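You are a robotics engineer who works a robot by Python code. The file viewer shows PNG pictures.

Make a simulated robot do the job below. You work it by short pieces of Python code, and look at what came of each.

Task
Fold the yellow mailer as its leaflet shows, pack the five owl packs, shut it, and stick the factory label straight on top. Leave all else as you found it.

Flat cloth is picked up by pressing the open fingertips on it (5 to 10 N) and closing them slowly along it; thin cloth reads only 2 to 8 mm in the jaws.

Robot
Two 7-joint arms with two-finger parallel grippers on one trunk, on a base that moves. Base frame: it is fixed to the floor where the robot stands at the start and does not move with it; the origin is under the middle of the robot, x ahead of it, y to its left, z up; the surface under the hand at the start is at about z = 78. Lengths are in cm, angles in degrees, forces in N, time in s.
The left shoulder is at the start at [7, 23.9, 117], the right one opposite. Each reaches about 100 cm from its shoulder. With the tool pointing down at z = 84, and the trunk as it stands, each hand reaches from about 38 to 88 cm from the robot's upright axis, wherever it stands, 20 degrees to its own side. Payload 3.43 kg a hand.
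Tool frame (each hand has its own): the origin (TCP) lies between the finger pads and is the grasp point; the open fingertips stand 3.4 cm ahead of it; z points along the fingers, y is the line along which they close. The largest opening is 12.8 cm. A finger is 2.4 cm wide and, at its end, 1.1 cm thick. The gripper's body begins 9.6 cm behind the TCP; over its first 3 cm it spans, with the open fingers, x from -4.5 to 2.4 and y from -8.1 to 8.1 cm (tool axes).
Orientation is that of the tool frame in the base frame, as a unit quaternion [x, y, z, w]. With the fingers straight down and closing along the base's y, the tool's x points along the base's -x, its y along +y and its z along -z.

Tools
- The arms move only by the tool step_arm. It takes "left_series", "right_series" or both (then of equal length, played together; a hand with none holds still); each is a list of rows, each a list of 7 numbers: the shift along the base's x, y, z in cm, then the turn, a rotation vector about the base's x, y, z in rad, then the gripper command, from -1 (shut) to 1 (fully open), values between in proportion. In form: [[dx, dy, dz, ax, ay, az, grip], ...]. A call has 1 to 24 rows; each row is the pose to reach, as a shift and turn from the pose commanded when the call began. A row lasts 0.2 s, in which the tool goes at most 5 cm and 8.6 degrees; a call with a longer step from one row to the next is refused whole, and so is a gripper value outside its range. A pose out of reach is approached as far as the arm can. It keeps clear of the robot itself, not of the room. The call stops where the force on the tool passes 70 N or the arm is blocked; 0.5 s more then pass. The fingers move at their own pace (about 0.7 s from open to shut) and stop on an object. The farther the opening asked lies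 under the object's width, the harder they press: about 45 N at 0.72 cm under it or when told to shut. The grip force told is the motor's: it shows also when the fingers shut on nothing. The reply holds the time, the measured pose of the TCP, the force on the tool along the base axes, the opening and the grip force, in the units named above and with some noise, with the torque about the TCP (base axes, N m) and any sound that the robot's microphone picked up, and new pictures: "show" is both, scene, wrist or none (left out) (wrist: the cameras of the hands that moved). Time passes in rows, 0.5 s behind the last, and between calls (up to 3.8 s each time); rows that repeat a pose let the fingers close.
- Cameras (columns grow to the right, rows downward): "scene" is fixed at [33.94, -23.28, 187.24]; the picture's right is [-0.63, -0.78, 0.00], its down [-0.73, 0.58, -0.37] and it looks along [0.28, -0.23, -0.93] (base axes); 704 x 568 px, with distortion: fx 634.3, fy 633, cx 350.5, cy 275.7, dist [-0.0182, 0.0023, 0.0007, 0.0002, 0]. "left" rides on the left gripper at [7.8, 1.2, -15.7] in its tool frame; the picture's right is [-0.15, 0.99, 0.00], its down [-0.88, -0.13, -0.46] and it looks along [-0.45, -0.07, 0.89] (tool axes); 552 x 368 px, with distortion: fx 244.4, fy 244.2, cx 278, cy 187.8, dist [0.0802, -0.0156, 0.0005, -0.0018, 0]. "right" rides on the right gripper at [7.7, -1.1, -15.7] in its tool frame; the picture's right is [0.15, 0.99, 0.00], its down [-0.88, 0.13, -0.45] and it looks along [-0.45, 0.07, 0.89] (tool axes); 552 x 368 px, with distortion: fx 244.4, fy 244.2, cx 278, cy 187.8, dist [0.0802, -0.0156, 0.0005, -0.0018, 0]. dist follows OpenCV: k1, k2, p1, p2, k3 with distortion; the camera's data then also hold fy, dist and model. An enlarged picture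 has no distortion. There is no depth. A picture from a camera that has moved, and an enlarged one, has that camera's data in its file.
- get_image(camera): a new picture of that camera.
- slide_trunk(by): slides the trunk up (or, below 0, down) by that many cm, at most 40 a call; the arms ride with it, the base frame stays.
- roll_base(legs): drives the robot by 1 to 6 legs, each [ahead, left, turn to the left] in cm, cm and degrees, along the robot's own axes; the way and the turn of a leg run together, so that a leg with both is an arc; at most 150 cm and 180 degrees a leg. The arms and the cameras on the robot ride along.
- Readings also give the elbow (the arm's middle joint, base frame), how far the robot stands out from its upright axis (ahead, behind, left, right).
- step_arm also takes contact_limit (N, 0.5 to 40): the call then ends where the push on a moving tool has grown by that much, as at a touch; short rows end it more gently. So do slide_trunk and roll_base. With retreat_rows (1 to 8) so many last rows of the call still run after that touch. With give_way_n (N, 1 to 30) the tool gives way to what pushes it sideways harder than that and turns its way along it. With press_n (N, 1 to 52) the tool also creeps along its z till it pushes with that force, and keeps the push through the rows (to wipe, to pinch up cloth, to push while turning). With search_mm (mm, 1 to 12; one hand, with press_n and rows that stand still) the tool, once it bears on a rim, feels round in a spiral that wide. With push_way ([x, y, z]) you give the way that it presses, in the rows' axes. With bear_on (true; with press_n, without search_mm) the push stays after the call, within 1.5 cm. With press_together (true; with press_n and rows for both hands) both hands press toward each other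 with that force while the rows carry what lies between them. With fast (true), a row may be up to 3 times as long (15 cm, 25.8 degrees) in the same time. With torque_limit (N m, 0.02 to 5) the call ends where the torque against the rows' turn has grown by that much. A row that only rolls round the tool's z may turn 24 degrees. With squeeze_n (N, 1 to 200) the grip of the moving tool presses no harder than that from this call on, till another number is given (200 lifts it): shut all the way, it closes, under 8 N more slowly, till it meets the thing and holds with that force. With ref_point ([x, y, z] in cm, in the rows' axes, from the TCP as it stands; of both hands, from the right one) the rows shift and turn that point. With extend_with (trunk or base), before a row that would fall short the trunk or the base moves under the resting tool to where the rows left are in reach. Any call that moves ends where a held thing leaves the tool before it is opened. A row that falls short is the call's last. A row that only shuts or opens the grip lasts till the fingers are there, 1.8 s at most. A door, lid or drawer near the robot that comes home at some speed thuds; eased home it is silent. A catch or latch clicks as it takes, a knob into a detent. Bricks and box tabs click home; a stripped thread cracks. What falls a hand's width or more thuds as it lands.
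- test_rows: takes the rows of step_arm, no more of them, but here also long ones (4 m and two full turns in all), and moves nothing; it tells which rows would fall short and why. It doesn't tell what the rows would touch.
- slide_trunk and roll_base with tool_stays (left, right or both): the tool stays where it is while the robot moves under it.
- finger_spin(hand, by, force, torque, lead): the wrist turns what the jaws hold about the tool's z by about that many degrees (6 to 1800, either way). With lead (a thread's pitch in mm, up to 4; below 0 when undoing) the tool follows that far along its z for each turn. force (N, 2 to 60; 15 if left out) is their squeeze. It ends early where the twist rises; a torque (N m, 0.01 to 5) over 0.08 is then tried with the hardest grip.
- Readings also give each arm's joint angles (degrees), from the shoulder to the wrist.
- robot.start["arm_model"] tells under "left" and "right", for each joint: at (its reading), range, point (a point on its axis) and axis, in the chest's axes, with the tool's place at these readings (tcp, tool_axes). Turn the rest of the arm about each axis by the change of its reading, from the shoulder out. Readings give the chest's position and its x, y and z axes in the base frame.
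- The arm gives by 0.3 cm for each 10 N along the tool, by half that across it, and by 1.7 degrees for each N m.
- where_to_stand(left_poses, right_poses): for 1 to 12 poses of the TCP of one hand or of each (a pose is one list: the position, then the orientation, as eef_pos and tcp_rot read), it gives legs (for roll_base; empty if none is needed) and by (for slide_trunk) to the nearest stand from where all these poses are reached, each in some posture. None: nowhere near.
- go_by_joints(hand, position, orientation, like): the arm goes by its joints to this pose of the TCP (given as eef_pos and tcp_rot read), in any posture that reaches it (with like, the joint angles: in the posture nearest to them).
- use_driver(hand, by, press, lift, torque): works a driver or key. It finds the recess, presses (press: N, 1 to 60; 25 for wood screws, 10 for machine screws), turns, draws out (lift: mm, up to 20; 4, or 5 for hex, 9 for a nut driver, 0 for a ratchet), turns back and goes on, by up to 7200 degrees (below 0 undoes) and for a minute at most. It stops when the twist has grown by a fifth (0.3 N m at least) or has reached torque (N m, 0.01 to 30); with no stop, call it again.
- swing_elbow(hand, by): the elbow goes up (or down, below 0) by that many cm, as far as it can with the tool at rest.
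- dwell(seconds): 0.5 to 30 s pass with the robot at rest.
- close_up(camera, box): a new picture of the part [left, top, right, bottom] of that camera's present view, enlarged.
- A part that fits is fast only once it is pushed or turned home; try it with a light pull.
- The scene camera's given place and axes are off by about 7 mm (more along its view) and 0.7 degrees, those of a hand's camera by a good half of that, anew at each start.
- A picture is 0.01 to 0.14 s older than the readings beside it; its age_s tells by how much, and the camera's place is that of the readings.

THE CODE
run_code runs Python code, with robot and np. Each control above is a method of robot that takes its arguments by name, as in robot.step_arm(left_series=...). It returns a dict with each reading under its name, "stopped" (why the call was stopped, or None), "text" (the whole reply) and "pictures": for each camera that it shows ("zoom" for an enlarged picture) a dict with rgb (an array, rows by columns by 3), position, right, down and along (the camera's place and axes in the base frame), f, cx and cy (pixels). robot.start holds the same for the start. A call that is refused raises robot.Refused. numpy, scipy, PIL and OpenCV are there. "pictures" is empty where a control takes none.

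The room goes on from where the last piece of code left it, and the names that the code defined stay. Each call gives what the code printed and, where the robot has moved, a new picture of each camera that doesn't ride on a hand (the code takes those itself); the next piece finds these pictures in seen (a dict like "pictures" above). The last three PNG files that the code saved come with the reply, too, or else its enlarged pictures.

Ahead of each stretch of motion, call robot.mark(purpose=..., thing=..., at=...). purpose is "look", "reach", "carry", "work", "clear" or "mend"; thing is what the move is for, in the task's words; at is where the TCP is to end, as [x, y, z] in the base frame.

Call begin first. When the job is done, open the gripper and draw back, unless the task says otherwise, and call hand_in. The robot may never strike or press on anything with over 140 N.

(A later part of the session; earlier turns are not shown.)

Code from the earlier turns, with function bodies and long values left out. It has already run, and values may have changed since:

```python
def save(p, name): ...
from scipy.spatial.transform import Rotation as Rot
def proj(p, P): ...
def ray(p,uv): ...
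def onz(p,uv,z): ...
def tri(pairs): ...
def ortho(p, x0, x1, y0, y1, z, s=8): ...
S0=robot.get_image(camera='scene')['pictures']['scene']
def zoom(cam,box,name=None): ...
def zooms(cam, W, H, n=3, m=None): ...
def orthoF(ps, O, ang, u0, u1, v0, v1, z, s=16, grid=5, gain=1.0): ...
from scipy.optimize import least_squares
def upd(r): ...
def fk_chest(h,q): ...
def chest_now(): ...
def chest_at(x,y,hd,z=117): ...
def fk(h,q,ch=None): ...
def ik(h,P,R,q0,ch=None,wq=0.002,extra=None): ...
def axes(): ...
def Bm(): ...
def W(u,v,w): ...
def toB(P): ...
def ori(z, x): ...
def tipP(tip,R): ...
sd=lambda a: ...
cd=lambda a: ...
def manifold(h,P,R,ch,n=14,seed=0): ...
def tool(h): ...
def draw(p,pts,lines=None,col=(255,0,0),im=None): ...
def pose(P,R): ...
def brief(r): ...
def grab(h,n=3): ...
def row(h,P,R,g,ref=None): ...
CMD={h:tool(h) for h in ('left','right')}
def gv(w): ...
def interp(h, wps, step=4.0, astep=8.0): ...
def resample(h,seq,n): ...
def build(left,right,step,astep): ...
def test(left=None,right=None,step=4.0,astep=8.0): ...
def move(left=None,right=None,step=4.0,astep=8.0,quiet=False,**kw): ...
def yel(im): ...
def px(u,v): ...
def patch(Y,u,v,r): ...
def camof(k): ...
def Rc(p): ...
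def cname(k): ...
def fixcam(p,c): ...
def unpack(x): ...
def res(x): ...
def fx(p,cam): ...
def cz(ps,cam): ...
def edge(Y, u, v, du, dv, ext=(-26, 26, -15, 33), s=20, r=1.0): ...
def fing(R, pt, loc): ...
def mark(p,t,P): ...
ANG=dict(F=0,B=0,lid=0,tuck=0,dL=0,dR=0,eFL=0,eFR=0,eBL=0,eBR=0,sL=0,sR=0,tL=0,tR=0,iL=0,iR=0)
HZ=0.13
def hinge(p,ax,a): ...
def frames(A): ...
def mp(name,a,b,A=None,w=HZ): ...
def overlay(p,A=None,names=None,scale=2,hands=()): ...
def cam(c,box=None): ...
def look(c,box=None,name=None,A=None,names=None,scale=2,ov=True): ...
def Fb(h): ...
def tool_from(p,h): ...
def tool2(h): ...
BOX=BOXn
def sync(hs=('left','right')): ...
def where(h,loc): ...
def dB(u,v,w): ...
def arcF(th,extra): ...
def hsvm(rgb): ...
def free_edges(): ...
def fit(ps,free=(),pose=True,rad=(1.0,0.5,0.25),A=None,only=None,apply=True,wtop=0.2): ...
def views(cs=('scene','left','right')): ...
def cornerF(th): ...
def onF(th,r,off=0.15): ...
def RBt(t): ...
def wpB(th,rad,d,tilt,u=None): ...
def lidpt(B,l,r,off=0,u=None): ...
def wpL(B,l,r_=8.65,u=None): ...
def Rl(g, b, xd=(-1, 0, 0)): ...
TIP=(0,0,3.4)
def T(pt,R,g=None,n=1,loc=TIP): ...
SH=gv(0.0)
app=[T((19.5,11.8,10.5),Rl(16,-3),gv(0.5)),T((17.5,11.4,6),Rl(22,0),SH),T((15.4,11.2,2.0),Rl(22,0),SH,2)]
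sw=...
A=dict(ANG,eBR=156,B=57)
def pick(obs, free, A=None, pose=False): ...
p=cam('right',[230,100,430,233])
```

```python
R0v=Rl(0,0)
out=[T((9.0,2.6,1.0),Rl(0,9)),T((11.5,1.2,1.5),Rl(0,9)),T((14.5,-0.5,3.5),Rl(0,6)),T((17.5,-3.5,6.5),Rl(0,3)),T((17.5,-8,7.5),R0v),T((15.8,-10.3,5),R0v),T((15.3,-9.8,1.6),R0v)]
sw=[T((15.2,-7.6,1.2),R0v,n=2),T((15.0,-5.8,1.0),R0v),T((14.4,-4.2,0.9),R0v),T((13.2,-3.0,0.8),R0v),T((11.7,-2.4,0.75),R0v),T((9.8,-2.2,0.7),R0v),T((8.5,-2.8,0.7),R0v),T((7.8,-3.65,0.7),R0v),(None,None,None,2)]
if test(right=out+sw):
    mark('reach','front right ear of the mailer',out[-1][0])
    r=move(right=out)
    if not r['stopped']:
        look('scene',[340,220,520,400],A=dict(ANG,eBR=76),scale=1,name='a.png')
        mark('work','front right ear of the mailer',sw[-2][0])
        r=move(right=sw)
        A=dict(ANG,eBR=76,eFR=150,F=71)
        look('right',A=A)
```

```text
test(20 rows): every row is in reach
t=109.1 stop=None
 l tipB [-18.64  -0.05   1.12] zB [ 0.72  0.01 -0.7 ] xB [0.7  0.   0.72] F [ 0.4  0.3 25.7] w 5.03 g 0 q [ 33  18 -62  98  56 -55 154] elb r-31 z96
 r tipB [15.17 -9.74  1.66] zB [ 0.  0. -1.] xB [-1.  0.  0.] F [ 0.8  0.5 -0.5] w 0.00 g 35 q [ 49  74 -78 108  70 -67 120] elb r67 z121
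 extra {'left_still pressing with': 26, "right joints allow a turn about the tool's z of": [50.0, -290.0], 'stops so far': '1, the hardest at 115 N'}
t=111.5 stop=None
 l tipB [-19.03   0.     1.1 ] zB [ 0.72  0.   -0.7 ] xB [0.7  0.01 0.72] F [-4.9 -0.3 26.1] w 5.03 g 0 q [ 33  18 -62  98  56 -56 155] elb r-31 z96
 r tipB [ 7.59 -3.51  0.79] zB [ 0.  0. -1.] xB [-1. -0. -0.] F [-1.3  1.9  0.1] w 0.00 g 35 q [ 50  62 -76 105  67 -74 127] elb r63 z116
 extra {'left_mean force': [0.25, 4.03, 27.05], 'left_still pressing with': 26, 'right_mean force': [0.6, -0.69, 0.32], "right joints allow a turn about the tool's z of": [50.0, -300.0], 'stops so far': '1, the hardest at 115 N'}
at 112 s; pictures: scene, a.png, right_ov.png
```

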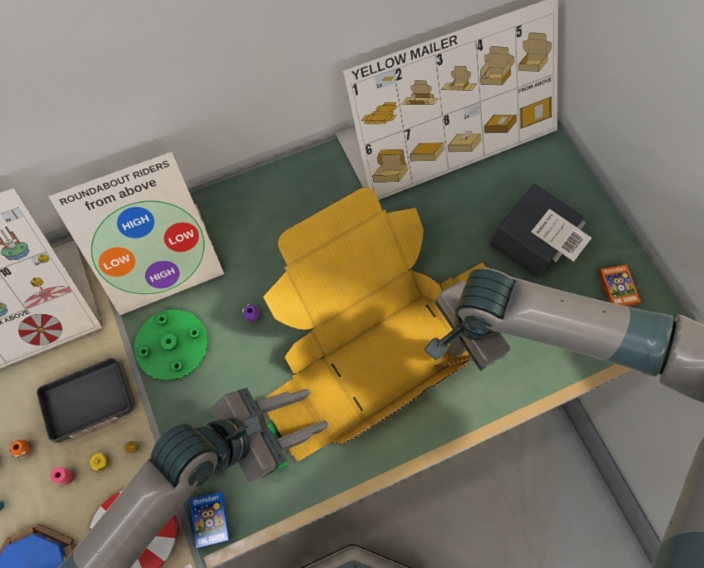

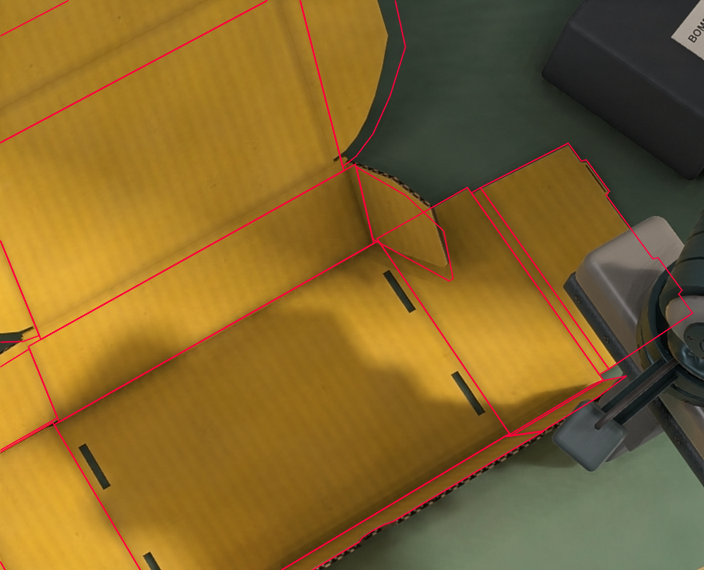

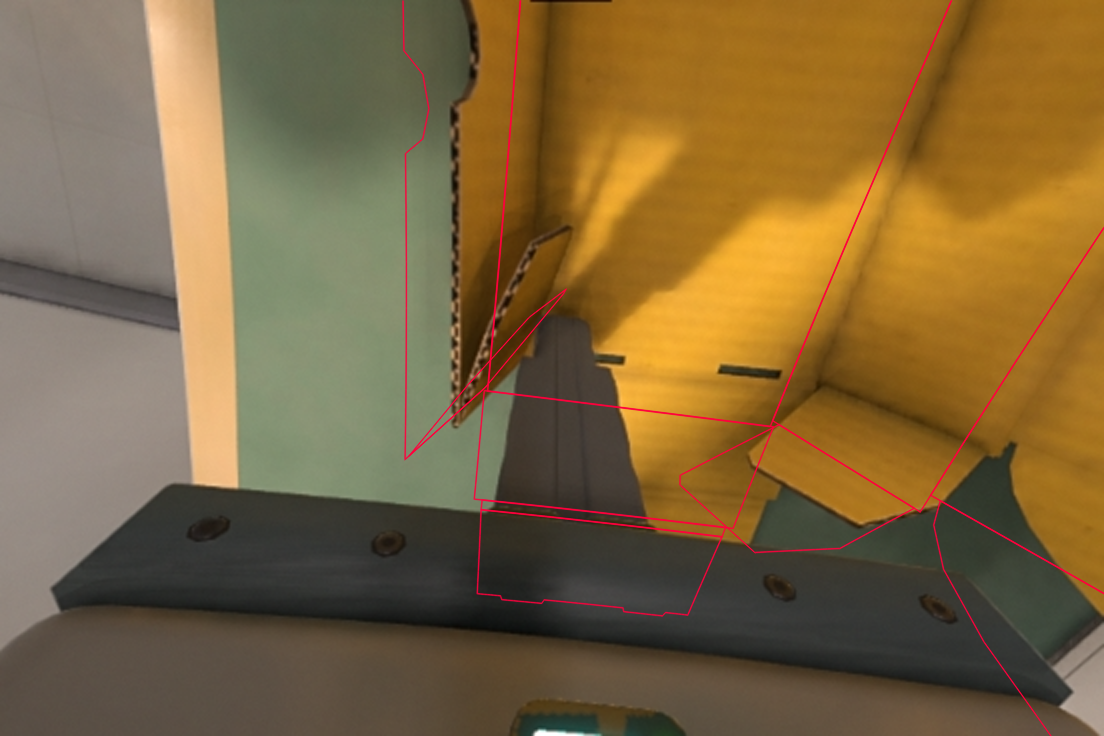

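```python
ps=views(); A=dict(ANG,eBR=78,eFR=160,F=74,B=53)
BOX['O']=W(-1.3,0.9,0); BOX['ang']+=3
fit(ps,free=['B','lid','F'],A=A,rad=(1.5,1.0,0.6,0.3),only=['tuck','dL','dR','eBL','eFL','F','iL','iR','sL','sR'])
look('scene',[250,170,550,470],scale=1); look('right'); look('left')
```

```text
fit shift [-0.67  0.16 -0.59] {'B': np.float64(51.0), 'lid': np.float64(-1.8), 'F': np.float64(77.2)} n 188 med 0.03
at 112 s; pictures: scene_ov.png, right_ov.png, left_ov.png
```

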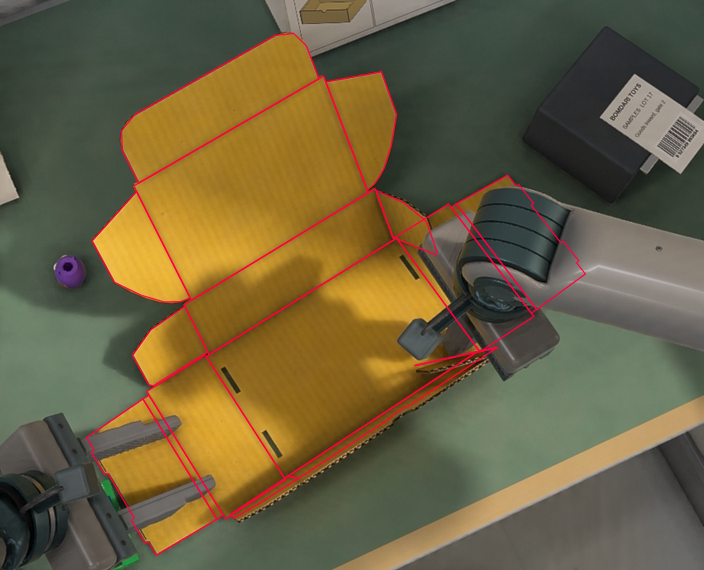

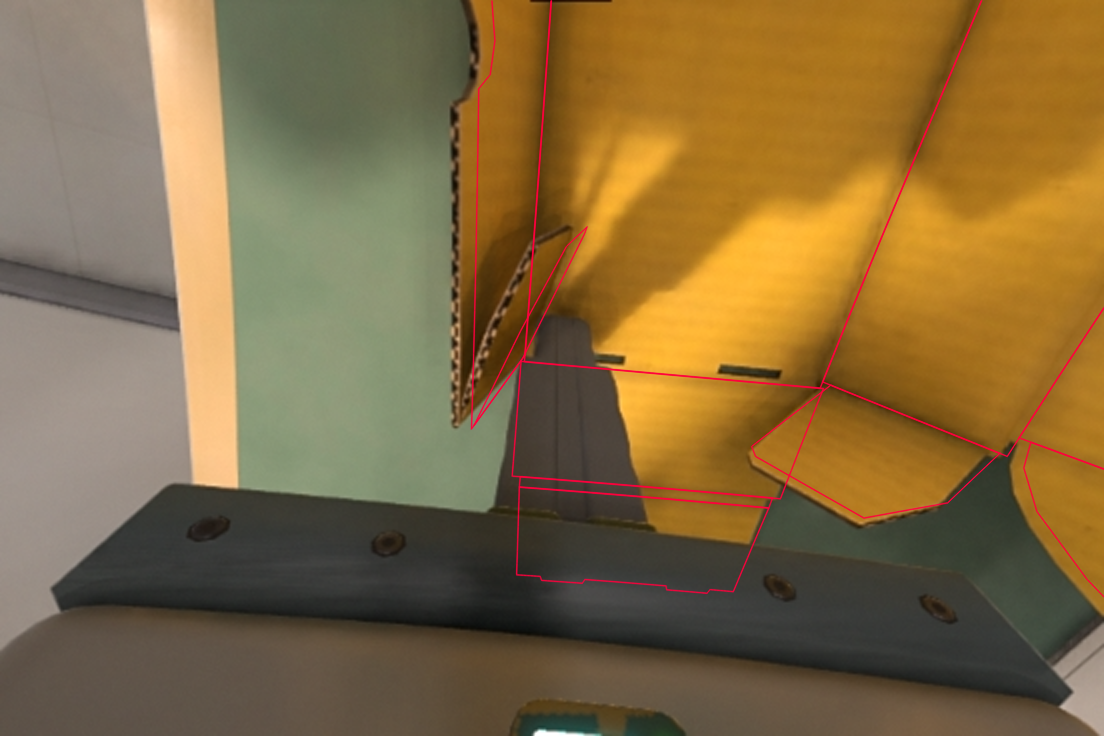

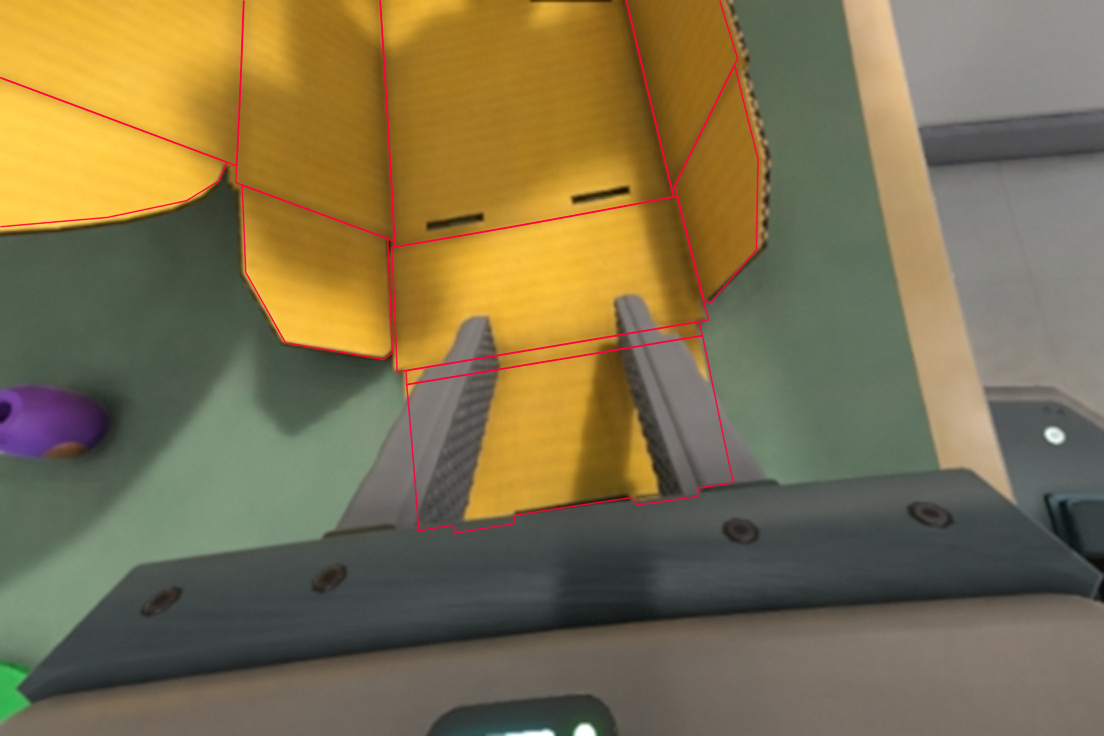

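```python
sync(['right']); print(where('right',TIP))
RS=ori([-sd(4),0,-cd(4)],[0,-1,0]); print(RS[:,1]@Bm())
out=[T((10.8,-2.6,1.2),Rl(0,0)),T((12.5,-1.2,2.5),Rl(0,0)),T((15,-0.6,5.0),Rl(0,0)),T((19,-0.5,8.5),ori([0,0,-1],[-1,-0.6,0]),gv(1)),T((22,0,6.5),RS,gv(5.5))]
if test(right=out):
    mark('reach','right side wall of the mailer',out[-1][0])
    r=move(right=out)
    ps=views(); fit(ps,free=['B','lid'],rad=(1.0,0.6,0.3),only=['tuck','dL','dR','eBL','iL','iR','sL','sR'])
    A=dict(ANG,eBR=78,eFR=85,F=74)
    look('scene',[340,220,520,400],A=A,scale=2); look('right',A=A)
```

```text
[ 9.48  -5.062  0.701]
[-0.998  0.     0.07 ]
test(15 rows): every row is in reach
t=115.2 stop=None
 l tipB [-17.07  -0.32   1.1 ] zB [ 0.71 -0.03 -0.7 ] xB [ 0.7  -0.02  0.71] F [-5.6  0.4 27.3] w 5.05 g 0 q [ 33  18 -62  98  55 -56 155] elb r-31 z96
 r tipB [21.99  0.06  6.56] zB [-0.07  0.   -1.  ] xB [ 0. -1. -0.] F [-0.2 -0.5 -0.1] w 5.50 g 0 q [ 60  65 -75  84  83 -75   8] elb r64 z120
 extra {'left_still pressing with': 26, "right joints allow a turn about the tool's z of": [160.0, -180.0], 'stops so far': '1, the hardest at 115 N'}
fit shift [ 0.01 -0.   -0.04] {'B': np.float64(51.8), 'lid': np.float64(-2.8)} n 231 med 0.036
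at 115 s; pictures: scene, scene_ov.png, right_ov.png
```

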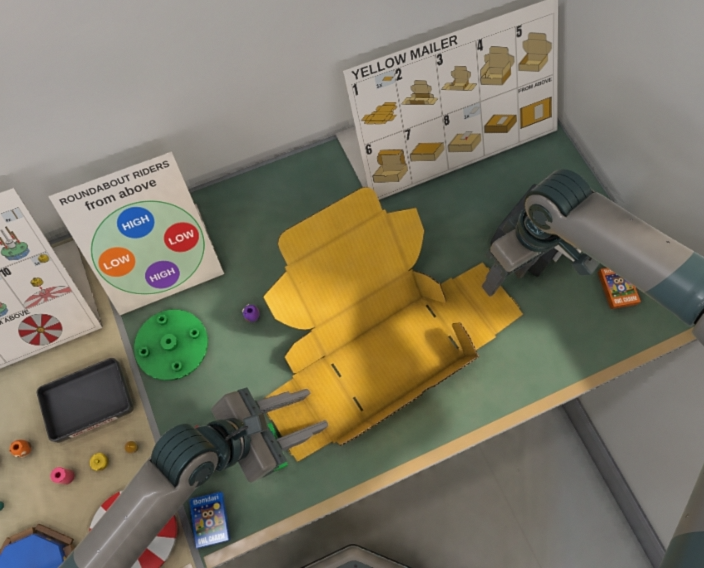

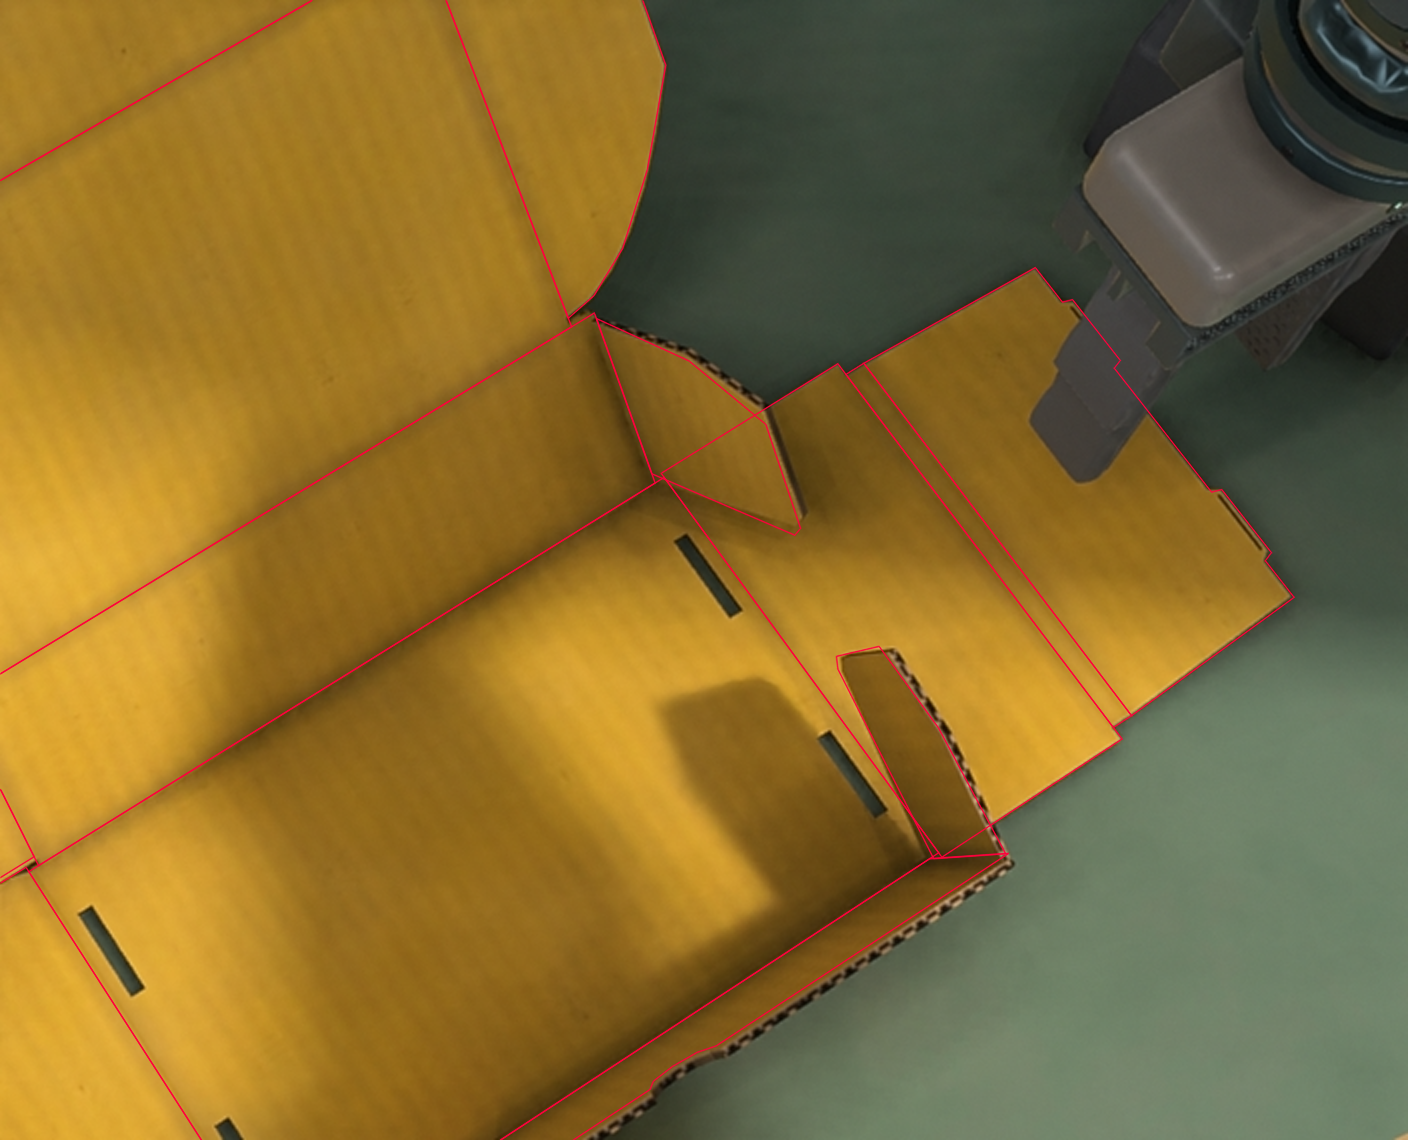

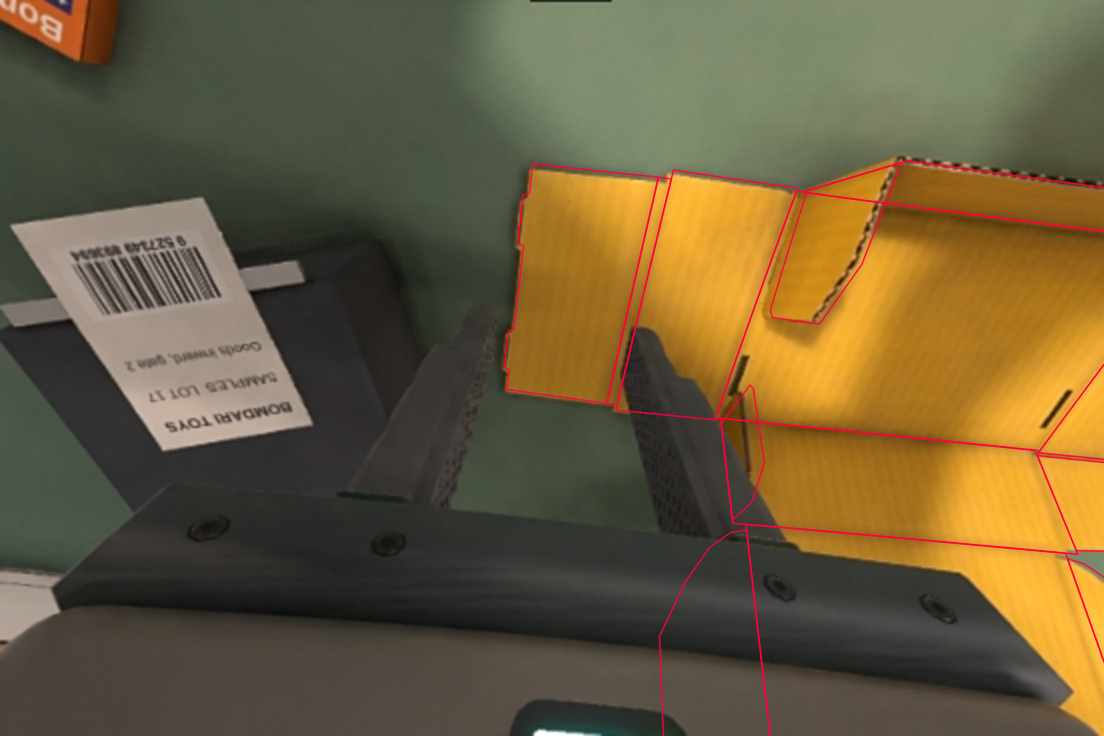

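```python
ANG.update(eBR=75,eFR=84,F=73)
def release(h,back=(0,0,0),up=1.6):
    sync([h]); P=CMD[h][0]
    r=move(**{h:[(P+dB(*(np.array(back)*0.2))+[0,0,0.35],None,None,1),(P+dB(*(np.array(back)*0.5))+[0,0,0.9],None,None,1),(P+dB(*back)+[0,0,up],None,None,1)]},quiet=True)
    sync([h]); print('released',h,Fb(h),where(h,TIP),r['stopped']); return r
mark('clear','yellow mailer',CMD['left'][0]+[0,0,2])
release('left',back=(-0.8,0,0),up=1.8)
ps=views(); fit(ps,free=['B','lid'],rad=(0.6,0.3),only=['tuck','dL','dR','eBL','iL','iR','sL','sR'])
print('green pack',toB(onz(fx(S0,'scene'),[[247,432],[272,424],[287,465],[260,477]],80.3)).round(1),'bird',toB(onz(fx(S0,'scene'),[250,312],80)))
RHB=Rot.from_rotvec(dB(1,0,0)*np.radians(2.0)).as_matrix()@ori([sd(62),0,-cd(62)],[0,0,1]); print(RHB[:,1]@Bm())
wo=11.0; sI=-np.sign((RHB[:,1]@Bm())[1])   # sign of the inner (front) finger
def holdP(pt,w): return fing(RHB,pt,(-1.2,sI*(w/2+0.4),3.4))
zH=RHB[:,2]@Bm(); c0=np.array([-8.0,-0.5,0.6])
L=[(CMD['left'][0]+dB(-2.5,1,3.5),None,gv(7)),(holdP(c0-zH*12,wo),RHB,gv(wo),3),(holdP(c0-zH*5,wo),RHB,None),(holdP(c0,wo),RHB,None,3)]
test(left=L)
```

```text
!! left off by 1.19 cm 1.1 deg
released left [-0.563 -0.364 -0.3  ] [-17.681  -0.631   1.642] None
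fit shift [-0.21 -0.19 -0.19] {'B': np.float64(51.1), 'lid': np.float64(-1.8)} n 233 med 0.031
green pack [[-28.1   2.3   2.3]
 [-23.9   1.2   2.3]
 [-25.2  -5.8   2.3]
 [-29.8  -5.1   2.3]] bird [-17.414  20.428   2.   ]
[ 0.    -0.999 -0.035]
test(10 rows): every row is in reach
at 116 s; pictures: scene, 653_zoom.png, 654_zoom.png, 655_zoom.png
```

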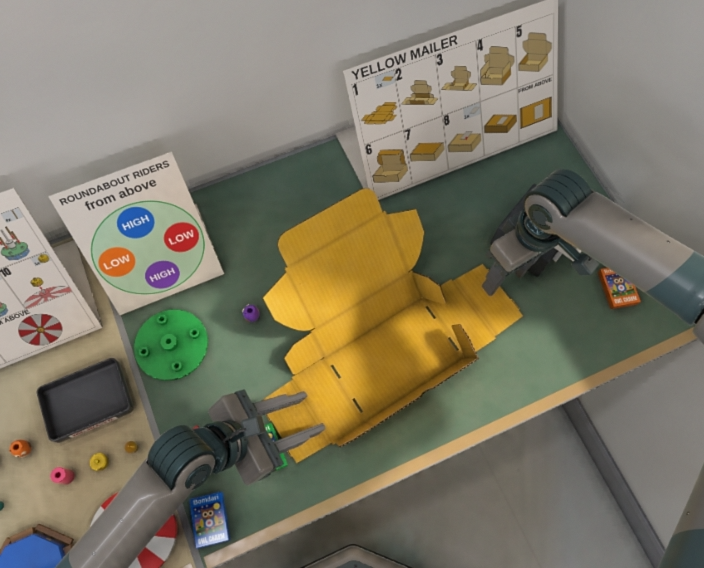

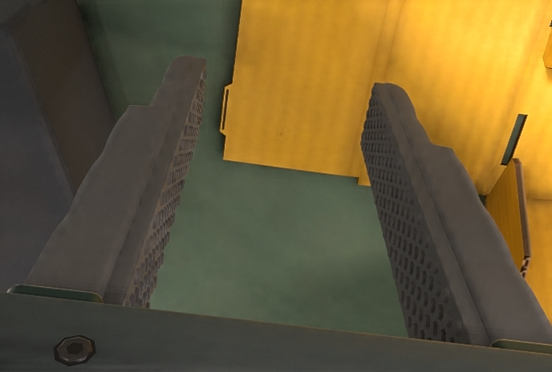

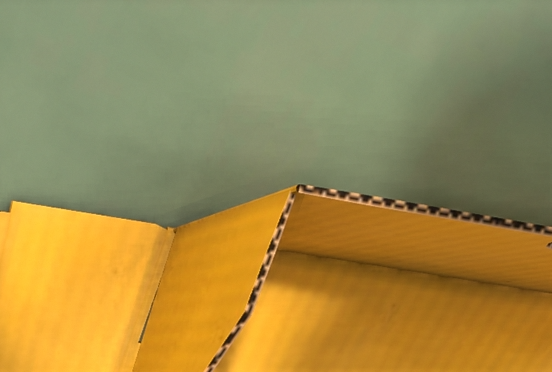

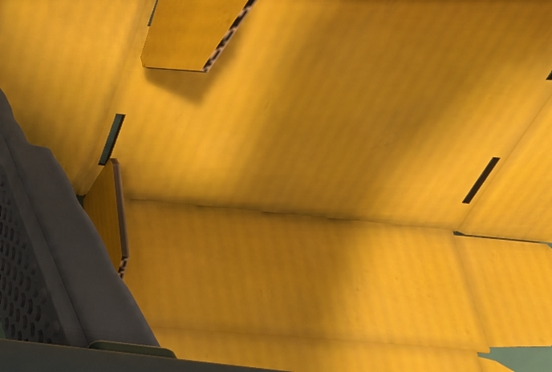

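```python
mark('reach','back wall of the mailer',L[-1][0])
r=move(left=L)
print(where('left',(-1.2,sI*(wo/2+0.4),3.4)),where('left',(0,-sI*wo/2,3.4)))
look('left'); look('scene',[200,220,420,440],scale=1)
```

```text
t=118.8 stop=None
 l tipB [-7.67  5.46  1.89] zB [ 0.89  0.01 -0.46] xB [ 0.46 -0.03  0.89] F [0.1 0.4 0.5] w 11.03 g 0 q [ 33   8 -59  78  73 -38 130] elb r-24 z95
 r tipB [22.29  0.26  6.65] zB [-0.07 -0.   -1.  ] xB [ 0. -1.  0.] F [0.8 0.2 0.4] w 5.50 g 0 q [ 60  65 -75  84  83 -75   9] elb r65 z120
 extra {"left joints allow a turn about the tool's z of": [310.0, -50.0], 'stops so far': '1, the hardest at 115 N'}
[-8.096 -0.386  0.549] [-7.528 10.973  1.983]
at 119 s; pictures: scene, left_ov.png, scene_ov.png
```

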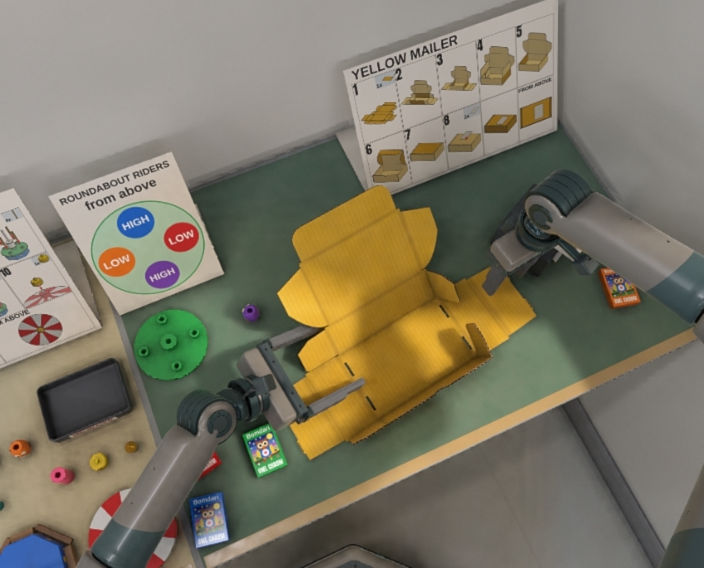

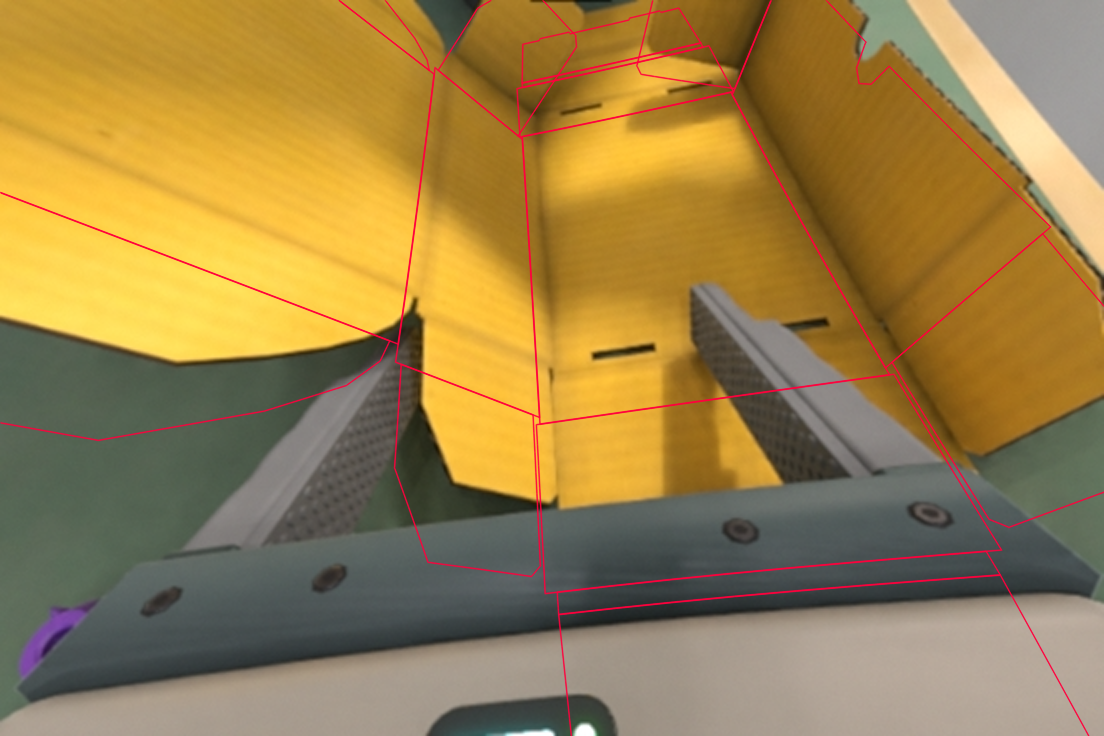

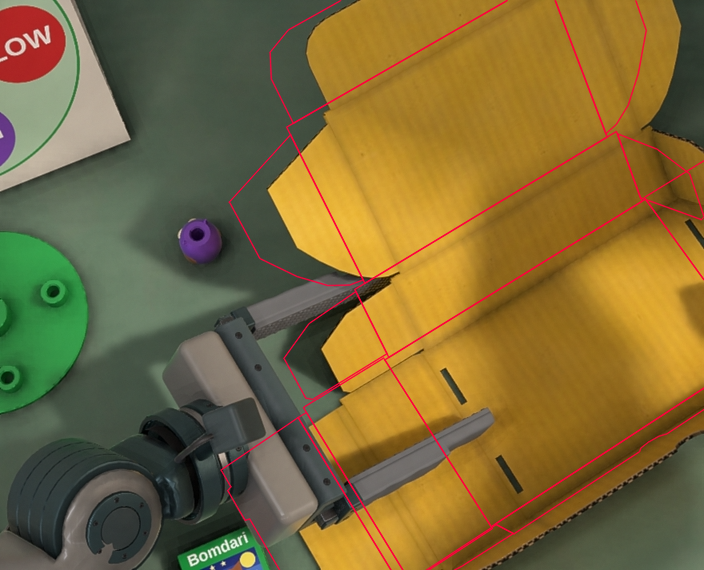

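```python
BOX['O']=W(2.4,-0.3,0)
ONLY=['tuck','dL','dR','eBL','iL','iR','sL','sR']
ps=views(); fit(ps,free=['B','lid'],rad=(1.5,1.0,0.6,0.3),only=ONLY)
print(where('left',(-1.2,sI*(wo/2+0.4),3.4)),where('left',(0,-sI*wo/2,3.4)))
look('left',[110,100,290,220]); look('scene',[260,290,370,380],scale=1)
```

```text
fit shift [-0.15 -0.74 -0.58] {'B': np.float64(46.1), 'lid': np.float64(1.9)} n 206 med 0.036
[-10.351   0.546   0.549] [-9.897 11.91   1.983]
at 119 s; pictures: left_ov.png, scene_ov.png
```

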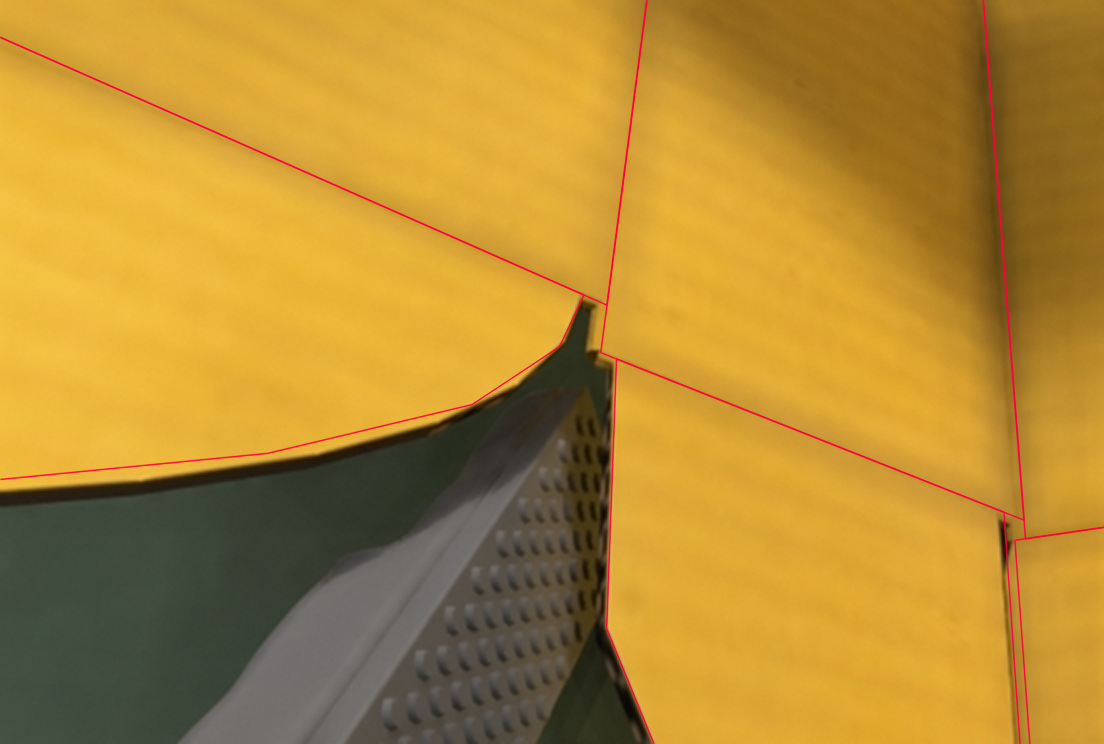

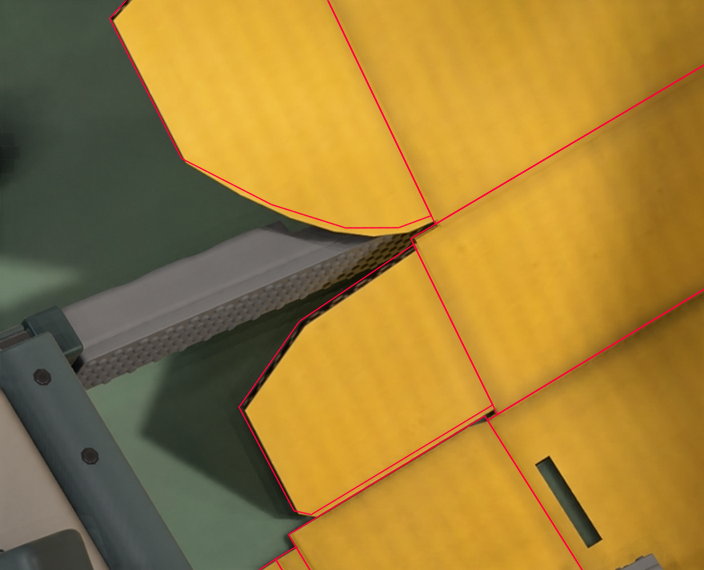

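```python
sync(['left'])
RHB=Rot.from_rotvec(dB(1,0,0)*np.radians(1.7)).as_matrix()@ori([sd(67),0,-cd(67)],[0,0,1])
L=[(holdP((-10.3,0.2,0.55),wo),RHB,None,2),(holdP((-7.8,0.1,0.5),wo),RHB,None,3)]
if test(left=L):
    mark('reach','back wall of the mailer',L[-1][0])
    r=move(left=L,quiet=True)
    r=move(left=[(CMD['left'][0]-[0,0,0.45],None,None,3)])
    ps=views(); fit(ps,free=['B','lid'],rad=(1.0,0.6,0.3),only=ONLY)
    print(where('left',(-1.2,sI*(wo/2+0.4),3.4)),where('left',(0,-sI*wo/2,3.4)))
    look('left')
```

```text
test(5 rows): every row is in reach
t=121.5 stop=None
 l tipB [-7.26  6.06  1.61] zB [ 0.92  0.01 -0.39] xB [ 0.39 -0.02  0.92] F [-0.8 -0.1  4. ] w 11.03 g 0 q [ 32   5 -57  72  82 -36 118] elb r-21 z95
 r tipB [20.    1.51  6.67] zB [-0.07 -0.   -1.  ] xB [ 0.01 -1.   -0.  ] F [-0.3 -0.1  0.4] w 5.50 g 0 q [ 60  65 -75  84  83 -75   9] elb r65 z120
 extra {"left joints allow a turn about the tool's z of": [290.0, -60.0], 'stops so far': '1, the hardest at 115 N'}
fit shift [-0.01  0.   -0.01] {'B': np.float64(46.2), 'lid': np.float64(1.9)} n 204 med 0.037
[-7.658  0.015  0.234] [-7.239 11.381  1.656]
at 121 s; pictures: scene, left_ov.png
```

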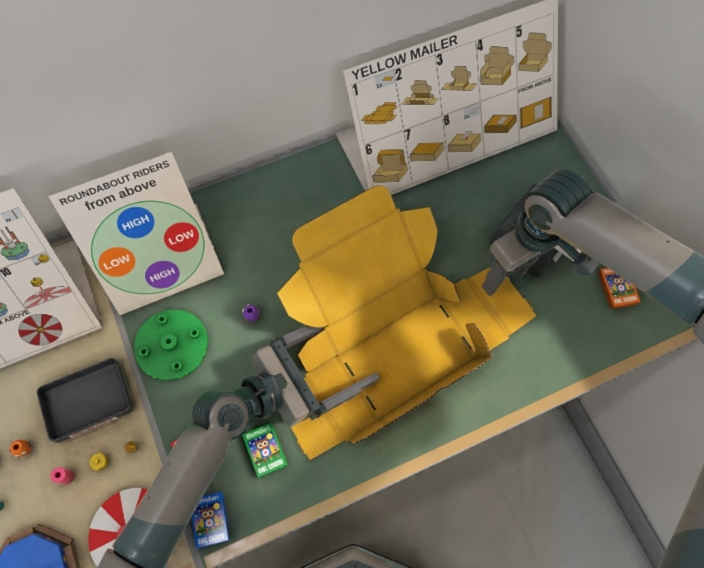

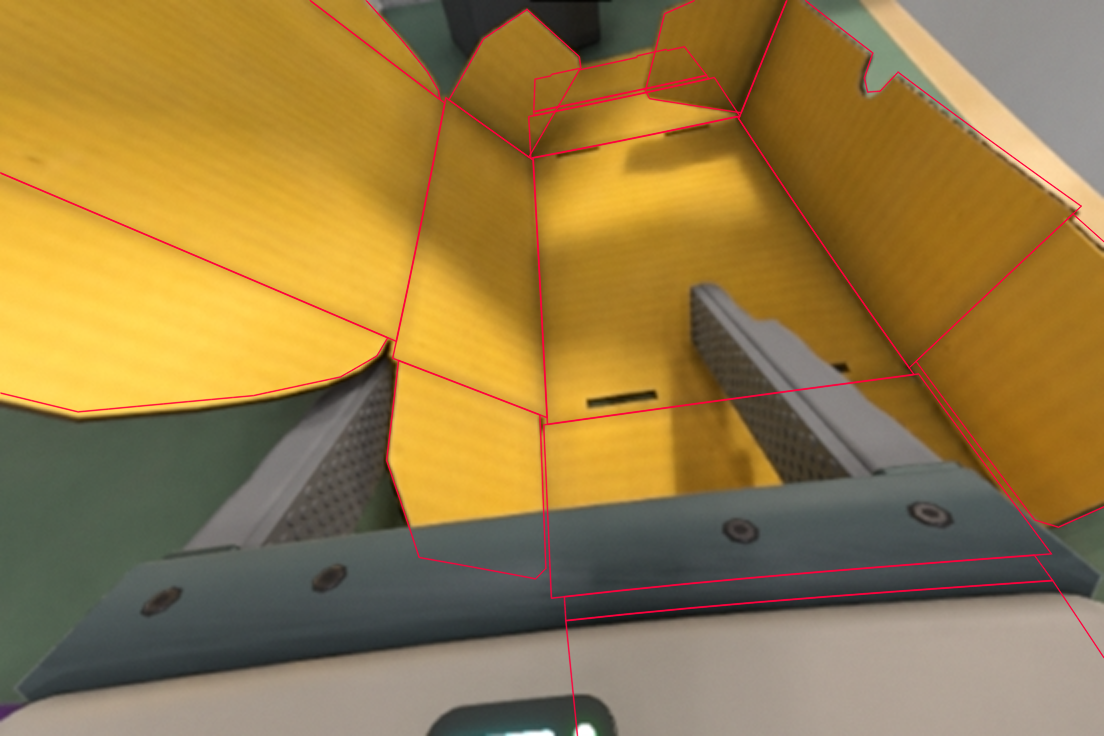

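```python
P0=CMD['left'][0].copy(); y=CMD['left'][1][:,1]*sI
wt=6.6
L=[(P0-[0,0,0.12],None,None,1)]+[(P0-[0,0,0.12]+y*(wo-w)/2,None,gv(w),1) for w in np.linspace(wo,wt,9)[1:]]+[(None,None,None,1)]
mark('work','back wall of the mailer',L[-2][0])
r=move(left=L)
ps=views(); fit(ps,free=['B','lid'],A=dict(ANG,B=86,lid=0),rad=(1.5,1.0,0.6,0.3),only=ONLY)
print(where('left',(-1.2,sI*(wt/2+0.4),3.4)),where('left',(0,-sI*wt/2,3.4)))
look('left'); look('right')
```

```text
t=123.7 stop=None
 l tipB [-7.34  3.86  1.37] zB [ 0.92  0.02 -0.39] xB [ 0.39 -0.02  0.92] F [-0.3  2.2  5.5] w 6.60 g 1 q [ 30   5 -58  76  78 -35 122] elb r-22 z94
 r tipB [20.    1.5   6.67] zB [-0.07 -0.   -1.  ] xB [ 0.01 -1.   -0.  ] F [-0.5 -0.8 -0.2] w 5.50 g 0 q [ 60  65 -75  84  83 -75   9] elb r65 z120
 extra {"left joints allow a turn about the tool's z of": [290.0, -60.0], 'stops so far': '1, the hardest at 115 N'}
fit shift [ 0.17 -0.38  1.44] {'B': np.float64(81.0), 'lid': np.float64(-4.1)} n 133 med 0.035
[-7.773  0.709  0.248] [-7.195  7.67   1.533]
at 124 s; pictures: scene, left_ov.png, right_ov.png
```

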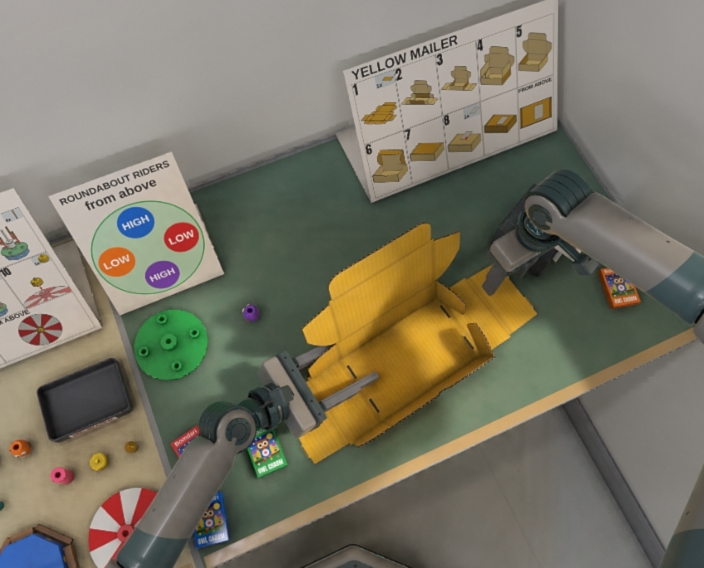

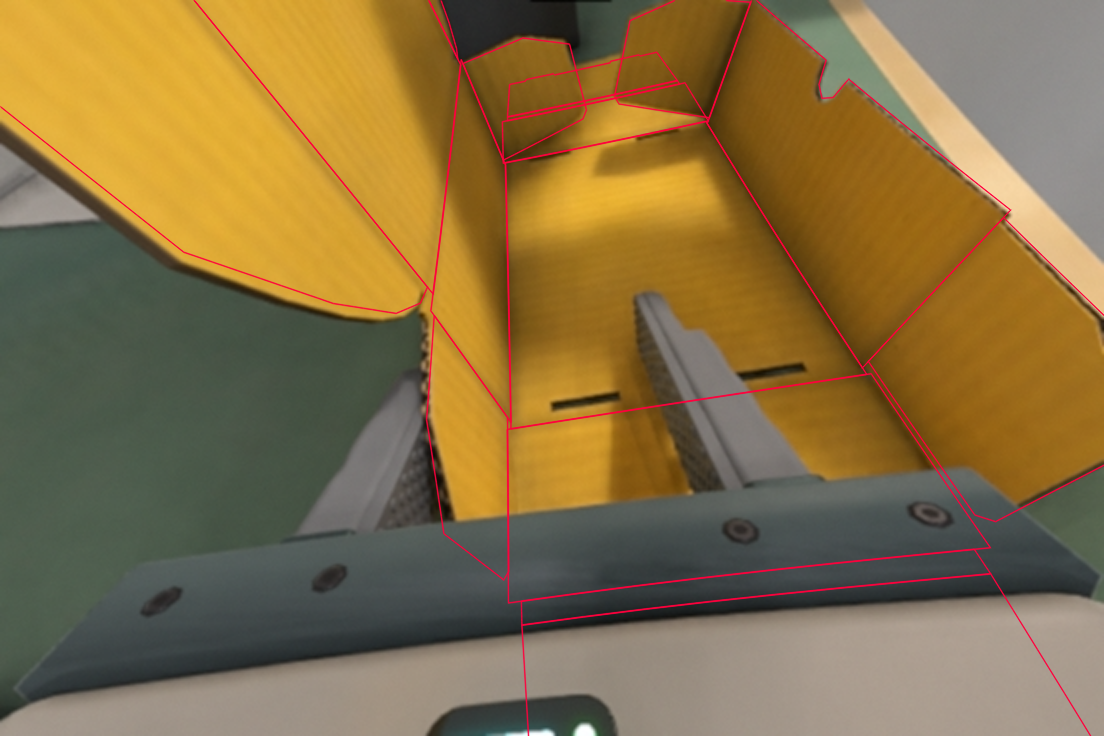

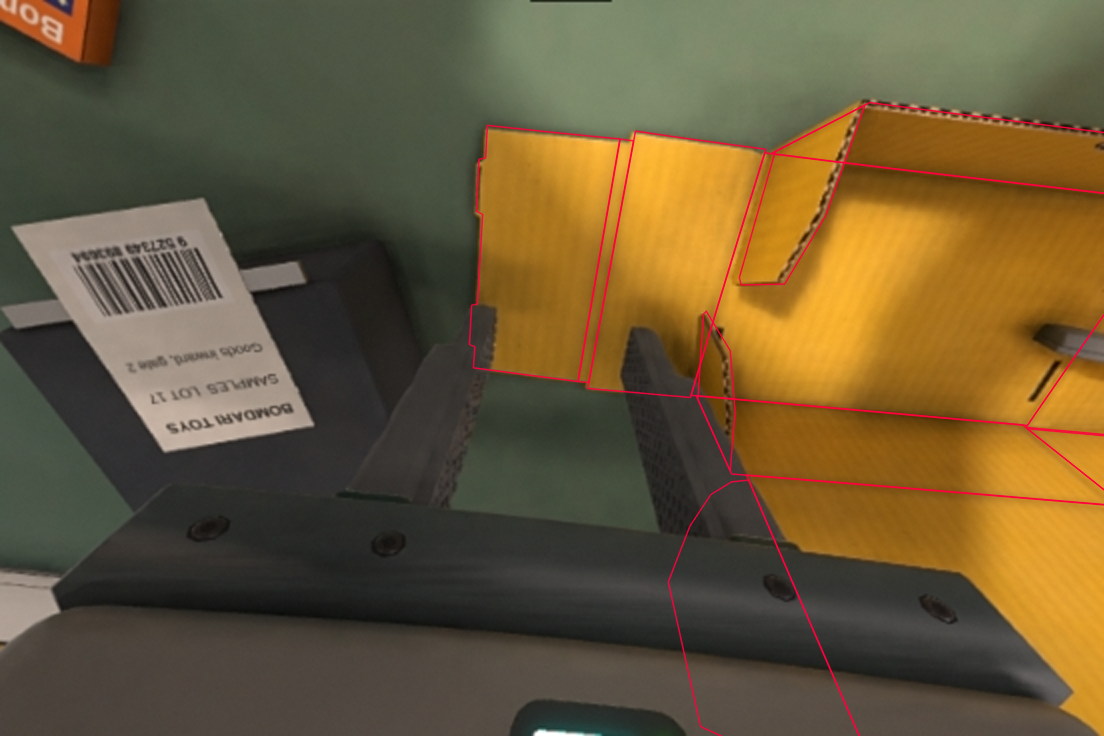

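```python
P0=CMD['left'][0].copy(); wt2=5.9
L=[(P0,None,None,3)]+[(P0+y*(wt-w)/2*np.array([1,1,0]),None,gv(w),1) for w in (6.25,5.9)]+[(None,None,None,2)]
r=move(left=L,press_n=24,push_way=[0,0,-1],bear_on=True); wt=wt2
ps=views(); fit(ps,free=['B','lid'],A=dict(ANG,B=87,lid=-3),rad=(1.0,0.6,0.3),only=ONLY)
print(where('left',(-1.2,sI*(wt/2+0.4),3.4)),where('left',(0,-sI*wt/2,3.4)))
look('left'); look('right',[300,30,500,250])
```

```text
t=125.3 stop=None
 l tipB [-7.15  4.19  1.4 ] zB [ 0.93 -0.01 -0.36] xB [ 0.36 -0.02  0.93] F [-0.   2.2 23. ] w 5.89 g 0 q [ 29   5 -57  74  81 -35 118] elb r-22 z94
 r tipB [19.79  1.39  6.58] zB [-0.07  0.   -1.  ] xB [-0.01 -1.   -0.  ] F [-0.7 -0.1 -0.4] w 5.50 g 0 q [ 60  65 -75  84  83 -75   9] elb r64 z120
 extra {'left_mean force': [2.47, -0.4, 23.33], 'left_still pressing with': 24, 'right_mean force': [0.07, -0.08, -0.16], "left joints allow a turn about the tool's z of": [290.0, -60.0], 'stops so far': '1, the hardest at 115 N'}
fit shift [-0.02 -0.   -0.  ] {'B': np.float64(88.5), 'lid': np.float64(-3.0)} n 133 med 0.025
[-7.422  0.785  0.167] [-6.875  7.058  1.384]
at 125 s; pictures: scene, left_ov.png, right_ov.png
```

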